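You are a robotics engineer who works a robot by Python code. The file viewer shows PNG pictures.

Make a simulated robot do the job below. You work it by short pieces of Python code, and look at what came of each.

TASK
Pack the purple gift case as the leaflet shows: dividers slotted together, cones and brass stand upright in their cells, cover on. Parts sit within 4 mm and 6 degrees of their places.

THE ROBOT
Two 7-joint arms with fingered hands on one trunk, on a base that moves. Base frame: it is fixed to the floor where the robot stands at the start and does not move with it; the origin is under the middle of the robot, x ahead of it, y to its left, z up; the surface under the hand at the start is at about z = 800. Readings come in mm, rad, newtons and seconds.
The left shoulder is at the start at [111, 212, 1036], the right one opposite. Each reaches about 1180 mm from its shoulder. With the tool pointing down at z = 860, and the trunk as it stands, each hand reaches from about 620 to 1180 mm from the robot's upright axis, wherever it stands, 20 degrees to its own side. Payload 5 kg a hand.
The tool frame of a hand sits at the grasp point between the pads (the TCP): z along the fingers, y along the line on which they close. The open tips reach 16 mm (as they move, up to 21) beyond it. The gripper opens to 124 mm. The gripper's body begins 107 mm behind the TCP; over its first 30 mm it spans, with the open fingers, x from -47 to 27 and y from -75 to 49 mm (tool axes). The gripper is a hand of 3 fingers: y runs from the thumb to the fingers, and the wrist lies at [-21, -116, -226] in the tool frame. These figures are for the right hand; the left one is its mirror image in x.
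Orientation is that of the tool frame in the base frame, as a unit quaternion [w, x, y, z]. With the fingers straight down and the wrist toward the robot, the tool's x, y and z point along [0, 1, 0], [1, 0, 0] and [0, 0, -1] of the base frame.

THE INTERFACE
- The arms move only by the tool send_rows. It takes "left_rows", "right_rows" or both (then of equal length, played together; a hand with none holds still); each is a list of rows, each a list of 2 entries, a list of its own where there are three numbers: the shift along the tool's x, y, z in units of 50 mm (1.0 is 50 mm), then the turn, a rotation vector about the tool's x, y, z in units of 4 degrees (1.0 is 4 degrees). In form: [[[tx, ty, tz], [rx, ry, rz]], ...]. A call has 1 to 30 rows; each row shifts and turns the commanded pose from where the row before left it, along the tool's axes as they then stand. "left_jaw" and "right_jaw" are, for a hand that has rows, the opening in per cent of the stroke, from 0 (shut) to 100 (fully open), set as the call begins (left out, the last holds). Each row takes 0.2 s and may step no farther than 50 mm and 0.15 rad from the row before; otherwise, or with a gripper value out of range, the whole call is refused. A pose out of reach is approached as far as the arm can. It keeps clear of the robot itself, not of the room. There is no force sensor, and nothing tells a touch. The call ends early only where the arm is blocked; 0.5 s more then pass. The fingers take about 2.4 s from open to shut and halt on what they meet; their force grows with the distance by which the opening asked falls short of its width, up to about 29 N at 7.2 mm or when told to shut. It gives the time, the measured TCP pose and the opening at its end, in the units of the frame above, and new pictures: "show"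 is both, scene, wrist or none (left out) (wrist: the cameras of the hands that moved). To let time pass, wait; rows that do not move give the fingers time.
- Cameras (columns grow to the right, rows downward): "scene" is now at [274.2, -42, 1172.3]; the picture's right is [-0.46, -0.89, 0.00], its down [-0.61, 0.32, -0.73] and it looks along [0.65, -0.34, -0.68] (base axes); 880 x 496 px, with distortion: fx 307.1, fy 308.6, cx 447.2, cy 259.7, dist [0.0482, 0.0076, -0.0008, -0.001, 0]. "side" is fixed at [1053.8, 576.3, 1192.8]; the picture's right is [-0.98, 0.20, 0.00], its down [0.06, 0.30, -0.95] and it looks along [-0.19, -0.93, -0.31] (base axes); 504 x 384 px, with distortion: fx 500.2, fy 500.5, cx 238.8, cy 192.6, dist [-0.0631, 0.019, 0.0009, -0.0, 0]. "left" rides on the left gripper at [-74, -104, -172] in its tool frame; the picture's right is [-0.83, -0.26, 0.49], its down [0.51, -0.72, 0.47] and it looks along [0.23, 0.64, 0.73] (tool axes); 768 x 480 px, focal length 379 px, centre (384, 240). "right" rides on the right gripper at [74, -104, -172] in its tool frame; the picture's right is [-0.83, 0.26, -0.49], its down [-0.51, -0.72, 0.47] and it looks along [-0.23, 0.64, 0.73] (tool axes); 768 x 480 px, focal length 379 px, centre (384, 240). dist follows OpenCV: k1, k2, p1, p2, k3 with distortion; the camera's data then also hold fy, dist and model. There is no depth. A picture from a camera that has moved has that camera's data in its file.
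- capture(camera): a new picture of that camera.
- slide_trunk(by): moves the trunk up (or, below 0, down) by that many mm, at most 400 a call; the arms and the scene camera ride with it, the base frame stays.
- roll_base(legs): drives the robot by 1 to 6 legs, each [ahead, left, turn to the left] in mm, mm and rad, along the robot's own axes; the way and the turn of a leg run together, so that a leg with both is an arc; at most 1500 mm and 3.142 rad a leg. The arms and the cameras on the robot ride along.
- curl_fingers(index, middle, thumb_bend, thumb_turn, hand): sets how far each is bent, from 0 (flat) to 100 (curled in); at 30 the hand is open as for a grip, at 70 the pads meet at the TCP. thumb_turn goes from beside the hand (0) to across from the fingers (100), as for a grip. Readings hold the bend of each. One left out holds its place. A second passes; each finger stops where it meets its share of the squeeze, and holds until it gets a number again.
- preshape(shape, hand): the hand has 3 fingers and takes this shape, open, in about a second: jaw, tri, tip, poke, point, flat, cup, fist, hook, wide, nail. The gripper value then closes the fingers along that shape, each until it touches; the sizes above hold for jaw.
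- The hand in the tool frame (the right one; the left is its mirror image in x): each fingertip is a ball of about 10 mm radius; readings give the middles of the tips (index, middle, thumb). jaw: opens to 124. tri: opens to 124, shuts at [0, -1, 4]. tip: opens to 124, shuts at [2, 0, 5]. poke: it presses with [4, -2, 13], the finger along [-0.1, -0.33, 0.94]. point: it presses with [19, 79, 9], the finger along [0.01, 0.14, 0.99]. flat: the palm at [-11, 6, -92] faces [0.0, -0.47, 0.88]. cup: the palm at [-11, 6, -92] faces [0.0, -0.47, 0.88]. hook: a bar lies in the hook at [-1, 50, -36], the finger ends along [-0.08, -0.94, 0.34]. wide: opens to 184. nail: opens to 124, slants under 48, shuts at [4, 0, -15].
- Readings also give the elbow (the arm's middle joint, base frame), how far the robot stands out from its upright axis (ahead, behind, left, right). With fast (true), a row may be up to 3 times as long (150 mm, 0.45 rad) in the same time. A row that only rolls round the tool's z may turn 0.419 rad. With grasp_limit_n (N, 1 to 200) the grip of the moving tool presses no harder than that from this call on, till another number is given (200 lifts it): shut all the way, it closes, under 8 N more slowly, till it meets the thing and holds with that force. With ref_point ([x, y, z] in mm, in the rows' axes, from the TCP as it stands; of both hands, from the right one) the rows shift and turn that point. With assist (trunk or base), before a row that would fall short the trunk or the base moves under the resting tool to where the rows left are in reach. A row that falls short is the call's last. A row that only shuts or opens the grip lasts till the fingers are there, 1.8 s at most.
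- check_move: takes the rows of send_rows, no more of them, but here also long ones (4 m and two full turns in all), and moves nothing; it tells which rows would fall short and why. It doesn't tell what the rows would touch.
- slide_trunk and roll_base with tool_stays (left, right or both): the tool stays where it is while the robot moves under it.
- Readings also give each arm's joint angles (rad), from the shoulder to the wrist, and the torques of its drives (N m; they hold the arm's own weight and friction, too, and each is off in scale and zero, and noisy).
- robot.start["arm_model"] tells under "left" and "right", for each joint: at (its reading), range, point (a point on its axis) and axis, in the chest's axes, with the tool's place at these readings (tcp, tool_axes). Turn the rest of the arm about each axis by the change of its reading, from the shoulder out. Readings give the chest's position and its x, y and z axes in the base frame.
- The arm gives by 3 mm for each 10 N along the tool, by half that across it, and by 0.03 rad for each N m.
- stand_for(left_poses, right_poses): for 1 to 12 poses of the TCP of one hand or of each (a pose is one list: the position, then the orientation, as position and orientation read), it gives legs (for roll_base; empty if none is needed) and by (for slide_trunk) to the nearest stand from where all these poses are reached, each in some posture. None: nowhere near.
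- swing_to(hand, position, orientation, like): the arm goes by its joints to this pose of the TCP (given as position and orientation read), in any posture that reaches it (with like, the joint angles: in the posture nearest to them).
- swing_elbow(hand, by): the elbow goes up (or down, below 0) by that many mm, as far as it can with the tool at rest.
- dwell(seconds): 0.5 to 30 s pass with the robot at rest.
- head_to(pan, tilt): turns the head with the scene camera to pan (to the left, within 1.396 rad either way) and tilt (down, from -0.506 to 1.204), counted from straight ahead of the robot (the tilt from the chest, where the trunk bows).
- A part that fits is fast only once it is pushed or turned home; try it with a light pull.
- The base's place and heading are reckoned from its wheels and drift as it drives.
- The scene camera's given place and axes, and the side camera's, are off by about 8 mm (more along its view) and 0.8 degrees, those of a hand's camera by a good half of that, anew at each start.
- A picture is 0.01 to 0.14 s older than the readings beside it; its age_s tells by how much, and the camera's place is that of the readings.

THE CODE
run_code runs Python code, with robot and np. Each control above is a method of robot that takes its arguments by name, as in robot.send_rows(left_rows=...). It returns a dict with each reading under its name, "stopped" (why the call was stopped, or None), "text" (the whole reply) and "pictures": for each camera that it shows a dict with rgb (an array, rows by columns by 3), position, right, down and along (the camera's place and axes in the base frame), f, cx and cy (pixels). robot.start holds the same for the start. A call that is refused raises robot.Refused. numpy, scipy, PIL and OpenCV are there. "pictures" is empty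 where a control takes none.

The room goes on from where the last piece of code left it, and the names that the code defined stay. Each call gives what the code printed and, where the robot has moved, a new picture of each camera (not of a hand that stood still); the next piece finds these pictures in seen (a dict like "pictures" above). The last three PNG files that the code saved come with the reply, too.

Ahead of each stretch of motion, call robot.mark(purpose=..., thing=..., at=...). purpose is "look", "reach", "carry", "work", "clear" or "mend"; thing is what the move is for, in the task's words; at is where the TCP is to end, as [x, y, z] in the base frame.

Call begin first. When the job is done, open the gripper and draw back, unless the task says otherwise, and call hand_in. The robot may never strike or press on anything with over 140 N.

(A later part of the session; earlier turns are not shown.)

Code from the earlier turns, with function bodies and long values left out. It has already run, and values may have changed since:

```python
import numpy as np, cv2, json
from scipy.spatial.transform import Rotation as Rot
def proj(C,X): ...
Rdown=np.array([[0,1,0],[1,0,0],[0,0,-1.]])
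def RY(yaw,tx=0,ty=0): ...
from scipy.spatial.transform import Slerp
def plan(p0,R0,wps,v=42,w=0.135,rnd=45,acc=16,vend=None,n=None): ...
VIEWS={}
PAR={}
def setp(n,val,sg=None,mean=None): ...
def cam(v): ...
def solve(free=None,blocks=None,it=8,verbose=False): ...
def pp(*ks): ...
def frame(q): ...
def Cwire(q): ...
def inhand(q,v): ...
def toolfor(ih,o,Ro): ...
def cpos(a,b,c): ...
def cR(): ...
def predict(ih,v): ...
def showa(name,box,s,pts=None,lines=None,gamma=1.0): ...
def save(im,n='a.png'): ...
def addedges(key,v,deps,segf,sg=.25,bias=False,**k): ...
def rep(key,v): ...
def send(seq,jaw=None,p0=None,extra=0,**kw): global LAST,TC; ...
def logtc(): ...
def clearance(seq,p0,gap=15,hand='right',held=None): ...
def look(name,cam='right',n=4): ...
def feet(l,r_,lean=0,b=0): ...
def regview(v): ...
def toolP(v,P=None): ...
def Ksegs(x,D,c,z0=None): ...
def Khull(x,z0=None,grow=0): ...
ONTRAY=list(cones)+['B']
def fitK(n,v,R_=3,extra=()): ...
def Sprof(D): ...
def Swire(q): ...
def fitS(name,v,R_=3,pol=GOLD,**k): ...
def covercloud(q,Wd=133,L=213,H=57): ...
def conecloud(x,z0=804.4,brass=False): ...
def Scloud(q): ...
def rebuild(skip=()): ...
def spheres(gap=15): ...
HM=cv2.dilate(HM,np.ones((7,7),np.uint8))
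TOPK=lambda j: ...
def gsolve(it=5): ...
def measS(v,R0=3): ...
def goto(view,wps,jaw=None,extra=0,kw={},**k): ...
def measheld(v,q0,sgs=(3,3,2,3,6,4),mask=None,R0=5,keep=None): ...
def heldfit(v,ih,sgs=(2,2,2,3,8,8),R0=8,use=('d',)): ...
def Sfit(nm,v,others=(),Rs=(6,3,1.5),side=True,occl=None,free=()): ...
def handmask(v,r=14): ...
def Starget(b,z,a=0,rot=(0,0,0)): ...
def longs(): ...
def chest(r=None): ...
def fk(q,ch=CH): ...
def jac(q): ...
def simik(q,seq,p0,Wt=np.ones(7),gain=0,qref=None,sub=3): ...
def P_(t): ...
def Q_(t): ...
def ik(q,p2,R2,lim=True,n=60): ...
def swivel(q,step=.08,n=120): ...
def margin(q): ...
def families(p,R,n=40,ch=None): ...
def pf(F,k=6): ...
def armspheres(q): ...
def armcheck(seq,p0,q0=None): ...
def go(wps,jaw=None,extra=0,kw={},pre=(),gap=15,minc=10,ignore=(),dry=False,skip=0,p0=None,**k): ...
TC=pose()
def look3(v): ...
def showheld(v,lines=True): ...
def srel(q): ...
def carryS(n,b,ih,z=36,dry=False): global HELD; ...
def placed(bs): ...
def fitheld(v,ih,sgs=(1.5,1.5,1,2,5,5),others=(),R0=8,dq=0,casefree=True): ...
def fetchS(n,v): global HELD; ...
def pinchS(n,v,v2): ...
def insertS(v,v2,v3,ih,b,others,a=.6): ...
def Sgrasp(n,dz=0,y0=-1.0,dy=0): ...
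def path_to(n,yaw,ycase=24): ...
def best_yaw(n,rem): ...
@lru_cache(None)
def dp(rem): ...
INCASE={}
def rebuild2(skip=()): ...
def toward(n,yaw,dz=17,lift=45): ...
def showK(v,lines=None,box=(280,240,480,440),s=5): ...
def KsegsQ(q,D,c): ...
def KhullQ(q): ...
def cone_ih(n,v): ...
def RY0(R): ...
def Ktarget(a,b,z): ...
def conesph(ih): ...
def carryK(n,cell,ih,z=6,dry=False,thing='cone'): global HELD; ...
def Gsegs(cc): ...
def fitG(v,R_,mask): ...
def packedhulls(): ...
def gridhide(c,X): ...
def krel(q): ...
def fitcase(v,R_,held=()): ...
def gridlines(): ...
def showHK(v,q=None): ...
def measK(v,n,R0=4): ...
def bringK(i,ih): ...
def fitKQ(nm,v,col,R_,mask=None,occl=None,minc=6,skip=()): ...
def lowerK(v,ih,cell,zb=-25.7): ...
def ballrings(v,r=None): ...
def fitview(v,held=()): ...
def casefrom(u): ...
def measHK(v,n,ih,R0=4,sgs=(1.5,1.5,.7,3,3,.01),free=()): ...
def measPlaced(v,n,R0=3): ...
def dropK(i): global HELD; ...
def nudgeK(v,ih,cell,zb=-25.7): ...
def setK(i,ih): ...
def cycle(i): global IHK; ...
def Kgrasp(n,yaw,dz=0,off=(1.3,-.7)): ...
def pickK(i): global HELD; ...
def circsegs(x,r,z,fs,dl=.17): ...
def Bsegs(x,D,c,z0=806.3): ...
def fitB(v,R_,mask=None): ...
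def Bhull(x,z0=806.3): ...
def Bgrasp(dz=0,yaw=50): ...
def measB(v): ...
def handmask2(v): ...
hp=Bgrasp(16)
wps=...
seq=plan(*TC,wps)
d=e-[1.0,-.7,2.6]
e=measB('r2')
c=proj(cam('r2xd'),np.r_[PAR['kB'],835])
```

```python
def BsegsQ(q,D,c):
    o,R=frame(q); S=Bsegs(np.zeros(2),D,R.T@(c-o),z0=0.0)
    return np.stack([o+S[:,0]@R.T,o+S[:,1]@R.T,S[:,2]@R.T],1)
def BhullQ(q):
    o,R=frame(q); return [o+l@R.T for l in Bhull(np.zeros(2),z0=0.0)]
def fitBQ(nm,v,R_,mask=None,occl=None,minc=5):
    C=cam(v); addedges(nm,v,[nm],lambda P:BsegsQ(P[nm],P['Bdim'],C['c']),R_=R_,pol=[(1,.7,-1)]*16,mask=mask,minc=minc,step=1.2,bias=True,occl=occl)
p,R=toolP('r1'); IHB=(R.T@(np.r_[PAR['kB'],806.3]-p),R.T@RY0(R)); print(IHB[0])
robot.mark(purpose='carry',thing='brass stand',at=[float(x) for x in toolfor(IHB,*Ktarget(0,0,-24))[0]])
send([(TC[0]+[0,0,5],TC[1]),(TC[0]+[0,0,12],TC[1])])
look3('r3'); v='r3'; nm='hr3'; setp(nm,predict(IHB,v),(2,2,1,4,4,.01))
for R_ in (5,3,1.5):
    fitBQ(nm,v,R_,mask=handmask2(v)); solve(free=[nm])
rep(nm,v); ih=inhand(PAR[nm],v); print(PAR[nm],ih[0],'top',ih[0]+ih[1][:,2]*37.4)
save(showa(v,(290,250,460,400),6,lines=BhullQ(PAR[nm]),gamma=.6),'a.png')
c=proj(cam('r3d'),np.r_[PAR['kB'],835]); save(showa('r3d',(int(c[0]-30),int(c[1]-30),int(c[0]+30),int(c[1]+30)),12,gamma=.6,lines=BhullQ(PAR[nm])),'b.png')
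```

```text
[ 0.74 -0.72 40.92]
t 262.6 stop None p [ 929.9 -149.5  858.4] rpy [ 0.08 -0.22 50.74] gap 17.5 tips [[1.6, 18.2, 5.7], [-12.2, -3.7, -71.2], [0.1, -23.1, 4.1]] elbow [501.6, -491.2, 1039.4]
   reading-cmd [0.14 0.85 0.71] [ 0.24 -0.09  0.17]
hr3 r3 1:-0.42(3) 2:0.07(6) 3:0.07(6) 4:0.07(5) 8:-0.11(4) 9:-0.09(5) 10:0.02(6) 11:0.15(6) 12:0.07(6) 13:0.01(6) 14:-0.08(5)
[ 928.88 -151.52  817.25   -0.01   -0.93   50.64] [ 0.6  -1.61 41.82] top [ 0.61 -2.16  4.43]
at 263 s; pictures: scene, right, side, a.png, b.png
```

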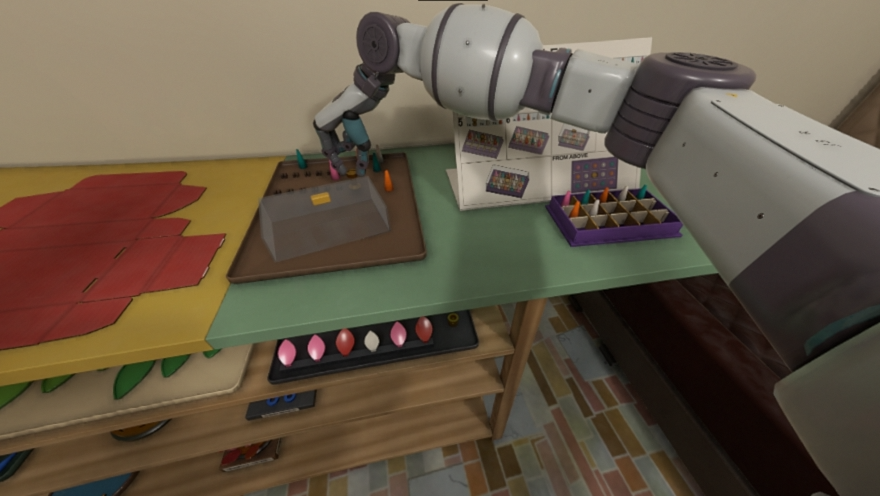

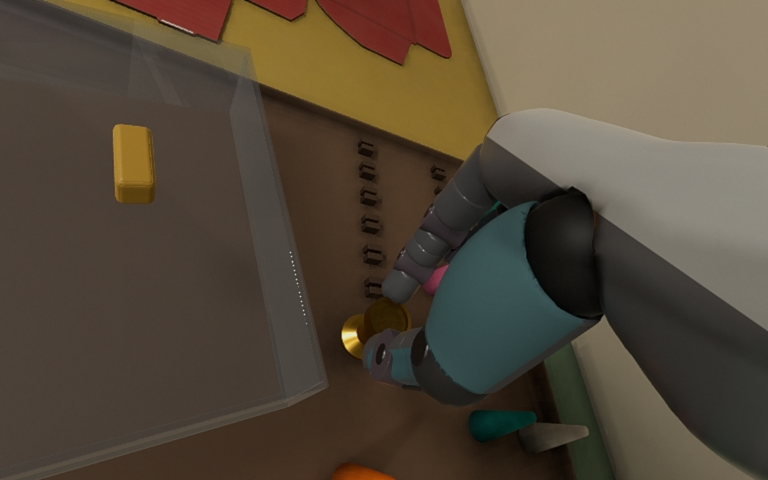

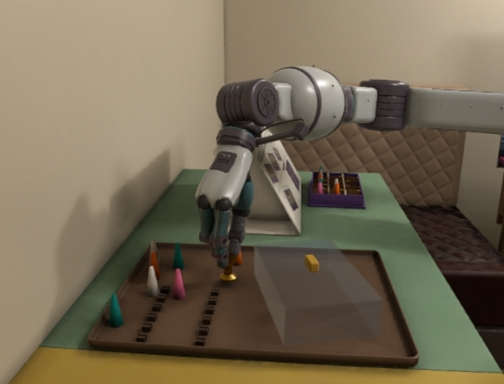

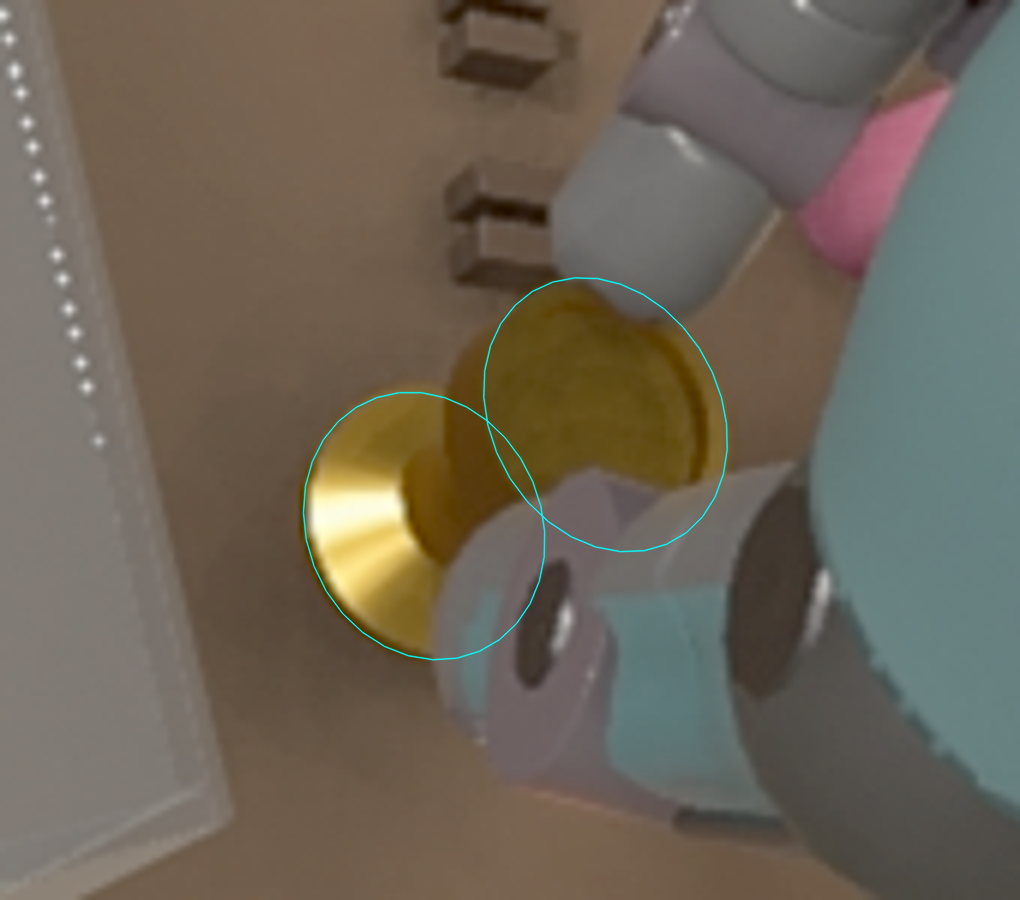

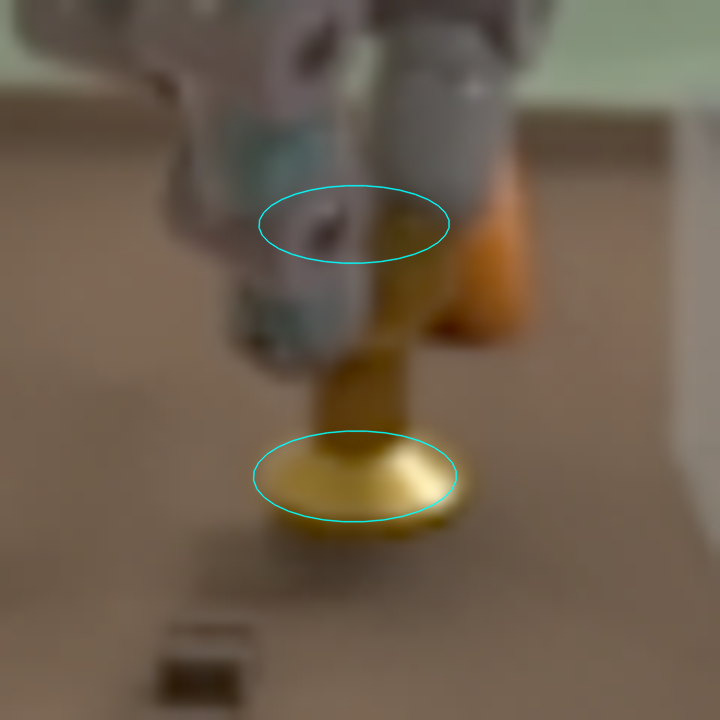

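```python
IHB=(ih[0],IHB[1])
HELD=np.array([np.r_[IHB[0]+IHB[1]@np.array([x,y,z]),r] for x,y,z,r in [(11*np.cos(f),11*np.sin(f),2.5,3.4) for f in np.arange(12)*np.pi/6]+[(0,0,16,8),(0,0,30,13)]])
ONTRAY.remove('B'); rebuild2()
tp=toolfor(IHB,*Ktarget(0,0,6)); p,R=TC; Rm=Slerp([0,1],Rot.from_matrix([R,tp[1]]))
wps=[(p+[0,0,72],R),(np.array([790,-232,935.]),Rm(.2).as_matrix()),(np.array([640,-370,930.]),Rm(.6).as_matrix()),(tp[0]+[0,0,46]-cR()[:,0]*8,tp[1]),tp]
go(wps,minc=5,gap=22,v=36,acc=11); logtc()
def measHB(v,ih,sgs=(1.5,1.5,.7,3,3,.01)):
    nm='h'+v; fitview(v,[BhullQ(predict(ih,v))]); setp(nm,predict(ih,v),sgs)
    for R_ in (4,2.5,1.5):
        fitBQ(nm,v,R_,mask=handmask2(v),occl=gridhide); solve(free=[nm])
    rep(nm,v); ih=inhand(PAR[nm],v); print('rel',krel(PAR[nm]),'in hand',ih[0]); return ih
def showHB(v,q):
    X=q[:3]+[0,0,22]; ln=BhullQ(q)
    def box(u,w,h): c=proj(cam(u),X); return (int(c[0]-w/2),int(c[1]-h/2),int(c[0]-w/2)+w,int(c[1]-h/2)+h)
    a=showa(v,(280,265,460,405),5,lines=ln+gridlines()+Cwire(PAR['case'])[:2],gamma=.7)
    b=showa(v+'s',box(v+'s',45,35),10,lines=ln,gamma=.7); c=showa(v+'d',box(v+'d',45,35),10,lines=ln,gamma=.7)
    return np.hstack([a,np.vstack([b,c])])
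look3('r4'); ih=measHB('r4',IHB); save(showHB('r4',PAR['hr4']),'a.png')
```

```text
rows 22 {'leaflet': 62, 'case': 33, 'cover': 20, 'cones': 34, 'packed': 21, 'wall': 180} 
 arm {'near': 'leaflet', 'clear': 46, 'margin': 0.42, 'err': 0.0, 'dq': 0.11, 'elbow_z': 1030, 'q': array([ 2.35,  1.8 , -1.51,  1.97,  1.79, -1.11, -0.28])}
t 267.4 stop None p [ 568.6 -580.4  880.2] rpy [ 0.25 -0.38 24.08] gap 17.3 tips [[1.6, 18.2, 5.7], [-12.0, -2.3, -71.3], [0.1, -23.1, 4.1]] elbow [34.1, -685.0, 1034.1]
   reading-cmd [ 0.48 -0.43 -0.06] [ 0.29  0.12 -0.27]
   q [2.325, 1.805, -1.482, 1.97, 1.791, -1.098, -0.281]
view [-1.7   1.88 -0.11  0.09 -0.1   0.03] case [ 566.67 -580.02  -20.65] grid n 226 med 0.44
case r4 0:0.06(49) 1:0.08(77) 2:0.06(39) 3:-0.22(75) 6:0.05(146) 7:-0.07(14) 8:0.23(143) 9:-0.01(17) 10:-0.23(136)
hr4 r4 1:-0.53(3) 2:0.12(6) 3:0.04(6) 4:-0.02(5) 8:-0.07(3) 9:0.09(5) 10:-0.08(6) 11:0.01(6) 12:-0.08(6) 13:0.11(6) 14:0.10(6)
rel [-0.75  1.36  5.53 -0.65 -1.34] in hand [ 0.8  -1.15 42.11]
at 267 s; pictures: scene, right, side, a.png
```

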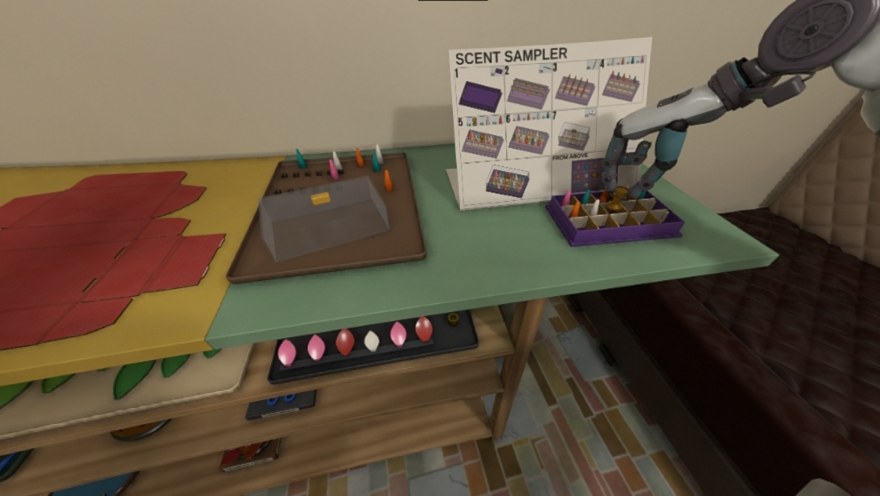

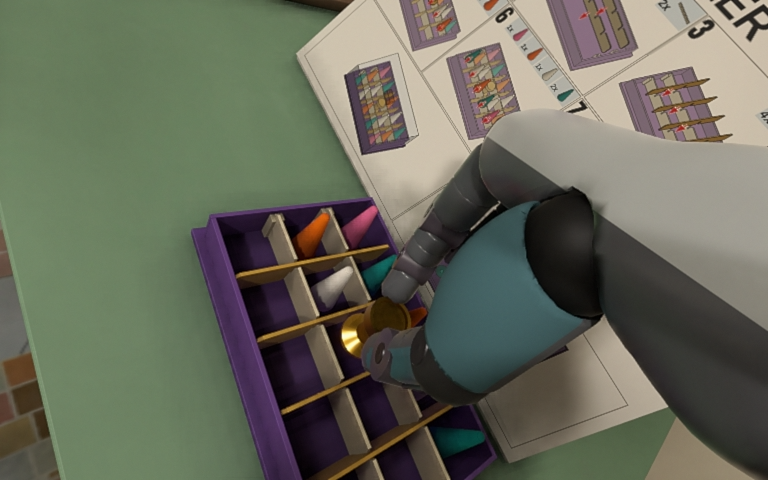

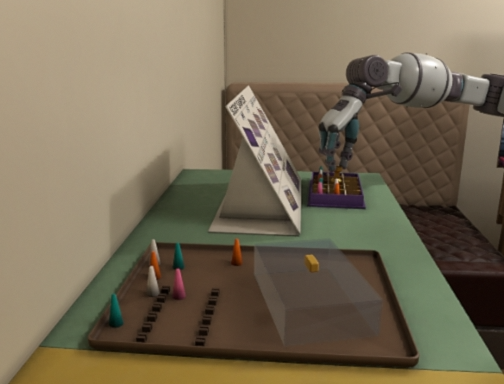

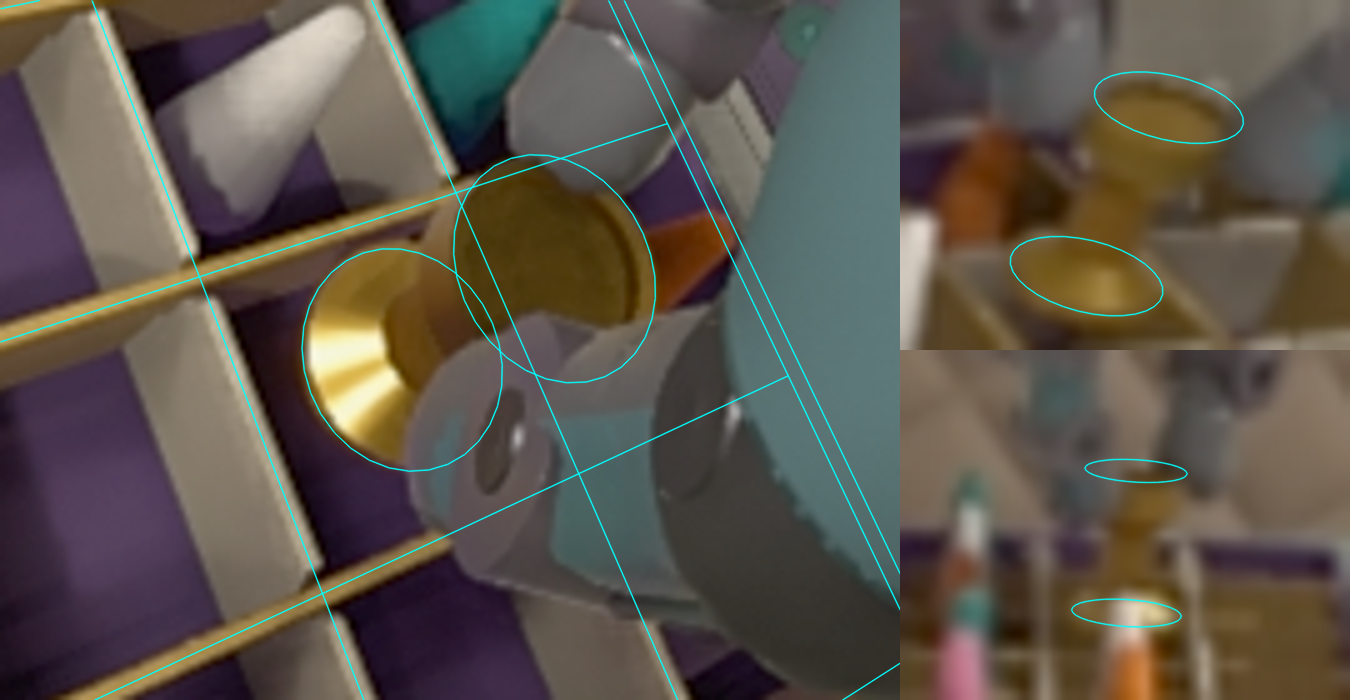

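```python
lowerK('r4',ih,(0,0),zb=-24.6)
look3('r5'); ih2=measHB('r5',ih,sgs=(.7,.7,.5,1,1,.01)); print(krel(predict(ih,'r5'))); save(showHB('r5',PAR['hr5']),'a.png')
```

```text
t 268.7 stop None p [ 568.6 -579.8  850. ] rpy [-0.4   0.83 24.08] gap 17.3 tips [[1.6, 18.2, 5.7], [-12.0, -2.3, -71.3], [0.1, -23.1, 4.1]] elbow [36.2, -686.2, 1033.2]
   reading-cmd [-0.46  1.21 -0.1 ] [ 0.04  0.03 -0.27]
view [-0.1   0.68 -0.25  0.07 -0.11  0.05] case [ 566.67 -580.02  -20.65] grid n 213 med 0.5
case r5 0:0.04(42) 1:0.07(83) 2:0.06(39) 3:-0.23(80) 6:0.04(164) 7:0.02(18) 8:0.19(162) 9:0.01(21) 10:-0.23(152)
hr5 r5 1:-0.48(3) 2:0.01(6) 3:0.04(6) 4:-0.04(5) 8:-0.04(3)
rel [ -0.03  -0.32 -24.71  -0.09   0.09] in hand [ 0.54 -1.12 42.14]
[ -0.23  -0.15 -24.67  -0.04  -0.17]
at 269 s; pictures: scene, right, side, a.png
```

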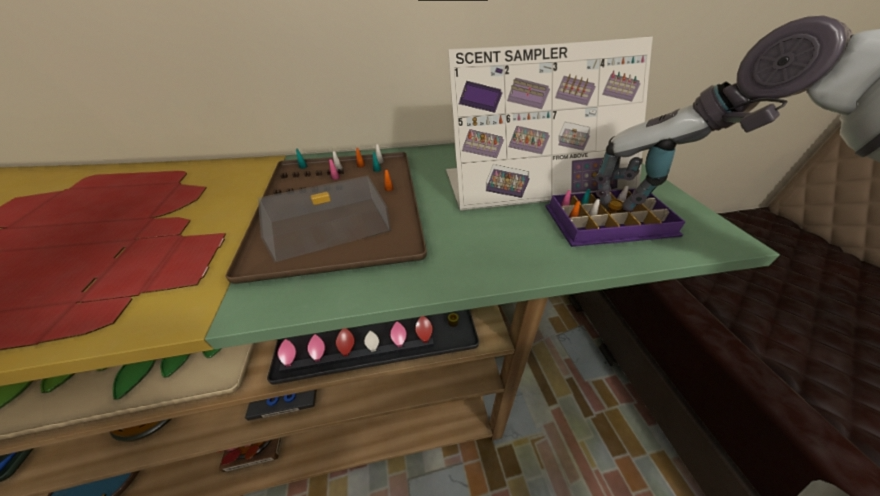

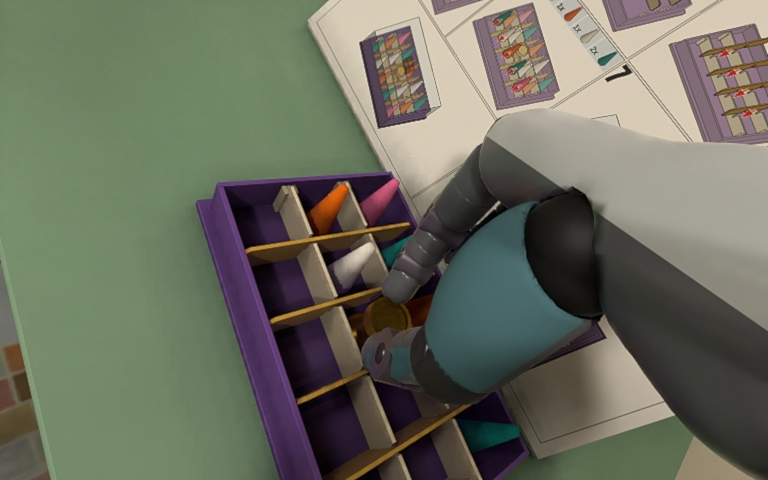

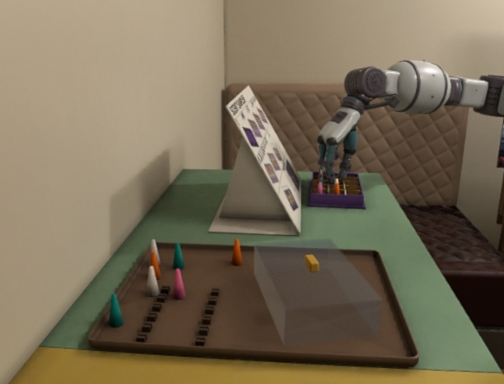

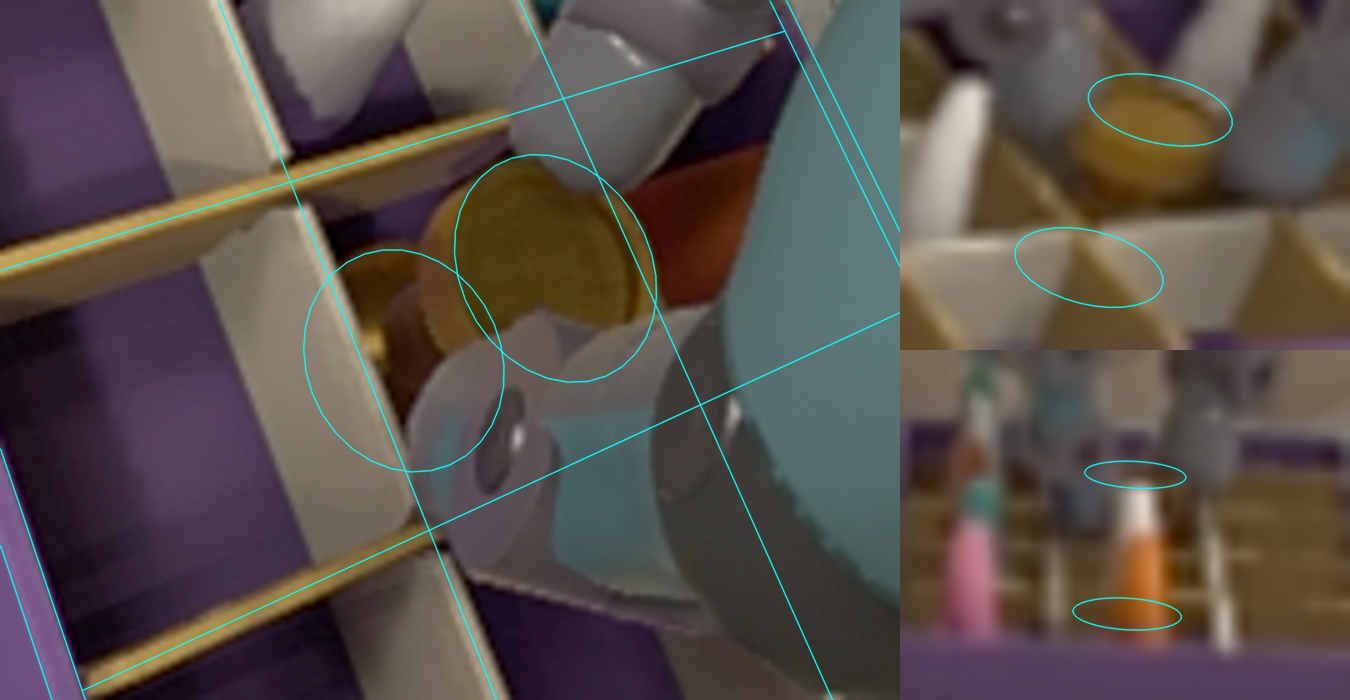

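```python
robot.mark(purpose='clear',thing='brass stand',at=[float(x) for x in TC[0]+[0,0,45]])
send([TC],jaw=24); INCASE['B']=(0,0); HELD=None
look3('r6'); fitview('r6'); nm='cB'; setp(nm,np.r_[cpos(0,0,-26),0,0,0],(3,3,.3,.2,.2,.01))
for R_ in (4,2.5,1.5):
    fitBQ(nm,'r6',R_,mask=handmask2('r6'),occl=gridhide); solve(free=[nm])
rep(nm,'r6'); print(krel(PAR[nm])); save(showHB('r6',PAR[nm]),'a.png')
```

```text
t 270.2 stop None p [ 568.4 -579.8  849.6] rpy [-0.4   0.83 24.08] gap 31.5 tips [[0.9, 25.4, 5.0], [-12.9, -5.7, -58.3], [0.2, -25.8, 4.0]] elbow [35.8, -683.4, 1033.2]
   reading-cmd [-0.66  1.21 -0.5 ] [ 0.04  0.03 -0.27]
view [-0.68  0.29 -0.29  0.4  -0.17  0.25] case [ 566.67 -580.02  -20.65] grid n 215 med 0.37
case r6 0:-0.19(40) 1:-0.04(82) 2:0.02(36) 3:-0.09(80) 6:0.17(165) 7:0.07(19) 8:0.16(163) 9:-0.15(22) 10:-0.01(152)
cB r6 0:0.57(5) 1:0.03(5) 2:0.10(6) 3:-0.16(6) 4:-0.13(6) 5:0.56(5) 7:-0.26(3) 8:0.21(5)
[  0.05  -1.11 -25.82   0.06  -0.  ]
at 270 s; pictures: scene, right, side, a.png
```

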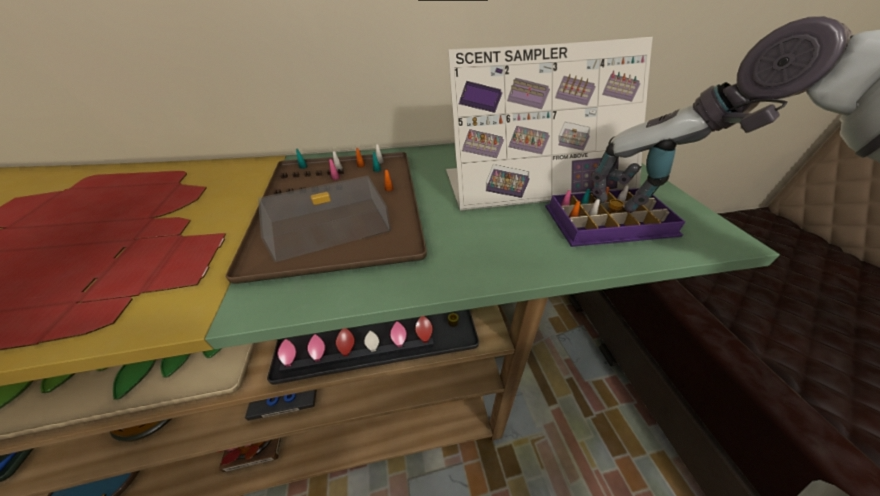

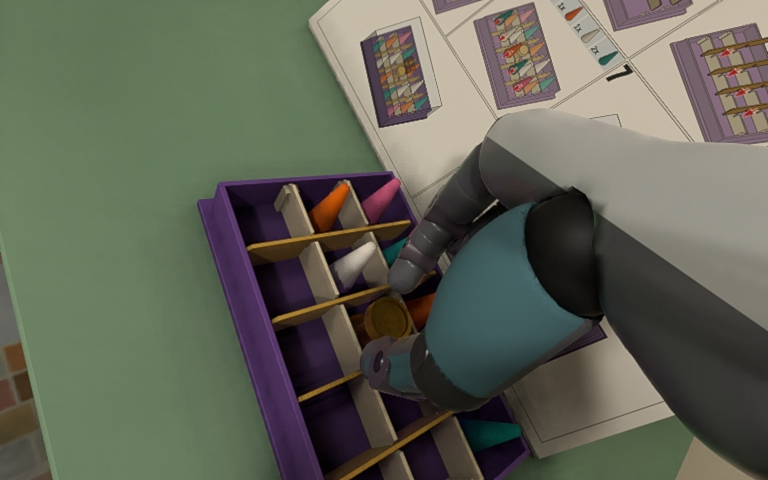

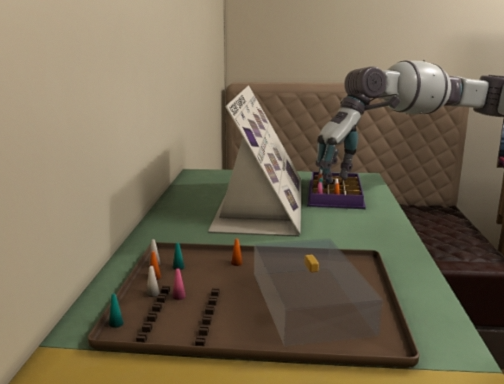

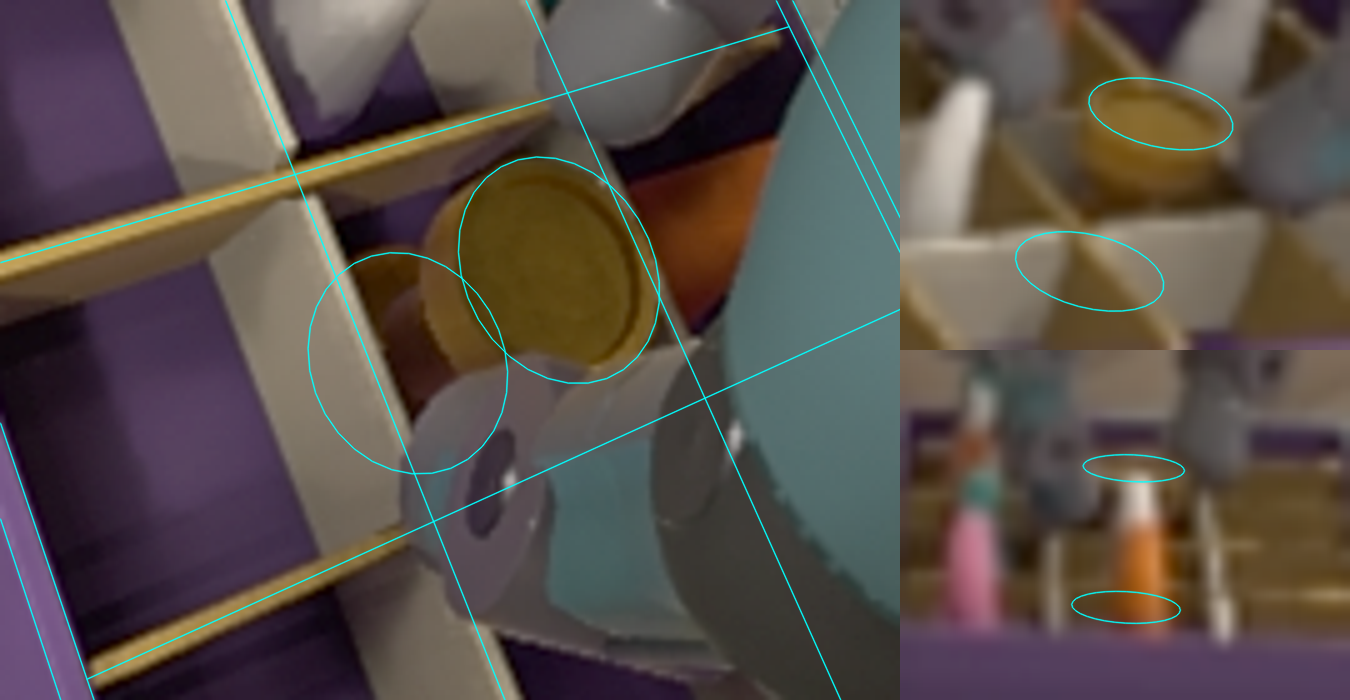

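```python
rebuild2(skip=('W1',)); _=go(toward('W1',10),dry=True,skip=1,gap=31)
c=clearance(_[0],TC,31); assert c['cones'].min()>8 and c['packed'][1:].min()>8
cycle(8)
```

```text
rows 22 {'leaflet': 74, 'case': 40, 'cover': 51, 'cones': 14, 'packed': 8, 'wall': 53} 
 arm {'near': 'leaflet', 'clear': 55, 'margin': 0.37, 'err': 0.0, 'dq': 0.16, 'elbow_z': 1032, 'q': array([ 2.27,  0.47, -1.5 ,  1.05,  1.27, -1.07,  0.47])}
Traceback (most recent call last):
  File "code145", line 2, in <module>
    c=clearance(_[0],TC,31); assert c['cones'].min()>8 and c['packed'][1:].min()>8
                                    ^^^^^^^^^^^^^^^^^^^^^^^^^^^^^^^^^^^^^^^^^^^^^^
AssertionError
at 270 s; pictures: none, as the robot has not moved
```

```python
print(c['packed'][:6])
def toward(n,yaw,dz=17,lift=64):
    y0=Rot.from_matrix(TC[1]@Rdown.T).as_euler('xyz',degrees=True)[2]
    hp=Kgrasp(n,yaw,dz); w=path_to(n,yaw,y0)
    return [(TC[0]+[0,0,lift],TC[1]),w[0],w[1],(hp[0]+[0,0,48],hp[1]),hp]
_=go(toward('W1',10),dry=True,skip=1,gap=31)
c=clearance(_[0],TC,31); print(c['packed'][:6]); assert c['cones'].min()>8 and c['packed'][1:].min()>=8 and c['packed'][2:].min()>15
cycle(8)
```

```text
[ 0  8 24 35 40 48]
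rows 22 {'leaflet': 74, 'case': 41, 'cover': 51, 'cones': 14, 'packed': 9, 'wall': 53} 
 arm {'near': 'leaflet', 'clear': 55, 'margin': 0.37, 'err': 0.0, 'dq': 0.16, 'elbow_z': 1032, 'q': array([ 2.27,  0.47, -1.49,  1.05,  1.27, -1.07,  0.47])}
[ 0  9 29 47 51 53]
rows 22 {'leaflet': 77, 'case': 60, 'cover': 51, 'cones': 17, 'packed': 29, 'wall': 53} 
 arm {'near': 'leaflet', 'clear': 55, 'margin': 0.37, 'err': 0.0, 'dq': 0.16, 'elbow_z': 1032, 'q': array([ 2.27,  0.47, -1.49,  1.05,  1.27, -1.07,  0.47])}
t 275.2 stop None p [1053.2 -143.9  865.3] rpy [ 0.15 -0.18  9.82] gap 30.9 tips [[0.9, 25.4, 5.0], [-13.0, -4.9, -57.1], [0.7, -25.8, 3.3]] elbow [552.2, -393.9, 1052.4]
   reading-cmd [ 1.68 -1.34  1.  ] [ 0.18 -0.15 -0.18]
   q [2.286, 0.468, -1.506, 1.044, 1.288, -1.068, 0.466]
v:q8a [-1.26 -0.38  0.44  0.26  0.06 -0.27] ± [0.05 0.04 0.08 0.04 0.06 0.02]
kW1 [1050.49 -141.22] ± [0.06 0.05]
kW1 q8a 0:0.31(3) 1:0.10(21) 2:0.10(4) 3:0.07(4) 4:-0.70(4) 5:0.09(4)
tip in tool [ 2.84 -0.56 15.03]
t 276.4 stop None p [1052.  -142.6  844.6] rpy [-0.34 -0.13 10.3 ] gap 15.8 tips [[2.2, 19.5, 6.1], [-13.9, -3.9, -56.9], [0.0, -20.2, 3.8]] elbow [554.6, -395.3, 1042.9]
   reading-cmd [ 0.46 -1.42 -0.  ] [ 0.1  -0.03 -0.14]
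v:q8g [-1.35 -0.27 -0.08  0.19  0.   -0.2 ] ± [0.04 0.03 0.07 0.04 0.06 0.02]
kW1 [1050.46 -141.14] ± [0.06 0.05]
kW1 q8g 1:0.09(16) 2:-0.06(4) 3:-0.04(5) 4:0.15(3) 5:0.25(4)
tip in tool [ 0.95 -1.01 -5.5 ]
t 277.7 stop None p [1051.9 -142.7  844.7] rpy [-0.34 -0.13 10.3 ] gap 1.6 tips [[3.5, 12.2, 5.6], [-14.1, -4.6, -62.8], [0.3, -12.6, 3.5]] elbow [554.6, -395.3, 1042.9]
   reading-cmd [ 0.36 -1.52  0.1 ] [ 0.1  -0.03 -0.14]
v:q8b [-1.35 -0.23  0.06  0.21 -0.03 -0.2 ] ± [0.04 0.03 0.07 0.04 0.06 0.02]
kW1 [1050.63 -141.08] ± [0.06 0.06]
kW1 q8b 1:0.24(16) 2:-0.29(4) 3:0.05(5) 4:0.17(4) 5:0.47(4)
tip in tool [ 0.97 -0.66 -5.26]
rows 23 {'leaflet': 72, 'case': 32, 'cover': 31, 'cones': 12, 'packed': 16, 'wall': 54} 
 arm {'near': 'leaflet', 'clear': 52, 'margin': 0.35, 'err': 0.0, 'dq': 0.16, 'elbow_z': 1027, 'q': array([ 2.37,  1.84, -1.52,  1.91,  1.82, -1.13, -0.38])}
t 282.7 stop None p [ 554.1 -618.4  878.1] rpy [-0.13 -0.22 24.4 ] gap 0.6 tips [[2.6, 10.3, 6.2], [-13.3, -4.1, -68.0], [0.3, -12.6, 3.5]] elbow [18.4, -680.5, 1029.3]
   reading-cmd [ 0.52 -0.32 -0.55] [ 0.15 -0.04  0.05]
   q [2.332, 1.84, -1.485, 1.913, 1.836, -1.124, -0.386]
view [-0.45  0.9   0.3   0.4  -0.23  0.16] case [ 566.67 -580.02  -20.65] grid n 230 med 0.27
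case q8c 0:-0.11(47) 1:0.02(76) 2:0.14(42) 3:-0.06(67) 6:0.17(167) 8:0.11(165) 9:-0.27(77) 10:-0.22(157)
hq8c q8c 1:0.16(42) 2:-0.03(6) 3:-0.06(7) 4:-0.00(7) 5:0.25(6) 6:-0.01(4)
rel [ -1.55 -41.32   4.29   3.36   2.12] in hand [ 0.93 -2.34 40.55]
t 284.0 stop None p [ 553.4 -617.9  847.8] rpy [-1.1  -3.16 24.37] gap 0.6 tips [[2.6, 10.3, 6.2], [-13.3, -4.1, -68.0], [0.3, -12.6, 3.5]] elbow [2.8, -677.0, 1023.7]
   reading-cmd [ 0.14  0.24 -0.84] [-0.12 -0.05 -0.05]
view [ 0.3   0.42 -0.34  0.2  -0.35  0.15] case [ 566.67 -580.02  -20.65] grid n 193 med 0.23
case q8e 0:-0.30(38) 1:-0.02(72) 2:0.09(38) 3:-0.10(66) 6:0.16(185) 8:0.11(183) 9:-0.20(82) 10:-0.23(173)
down at [ -0.09 -40.15 -24.88   0.48   1.01]
t 285.5 stop None p [ 553.4 -617.9  848. ] rpy [-1.29 -3.29 24.22] gap 14.9 tips [[2.1, 17.0, 6.5], [-12.8, -5.0, -60.0], [-0.5, -17.4, 2.4]] elbow [2.8, -677.0, 1023.7]
   reading-cmd [ 0.14  0.24 -0.64] [-0.24 -0.24 -0.21]
view [ 0.02  1.09  0.04 -0.26 -0.15 -0.03] case [ 566.67 -580.02  -20.65] grid n 193 med 0.43
case q8f 0:-0.06(39) 1:0.10(73) 2:0.00(36) 3:-0.24(67) 6:0.05(186) 8:0.26(183) 9:-0.10(80) 10:-0.20(173)
cW1 q8f 1:0.02(41) 6:0.19(4)
cW1 q8fs 0:0.33(4) 1:-1.25(5)
cW1 q8fd 0:0.09(4) 1:-1.64(1)
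placed W1 [ -0.24 -39.48 -24.79   0.22  -0.02]
at 286 s; pictures: scene, right, side, a.png, b.png, c.png
```

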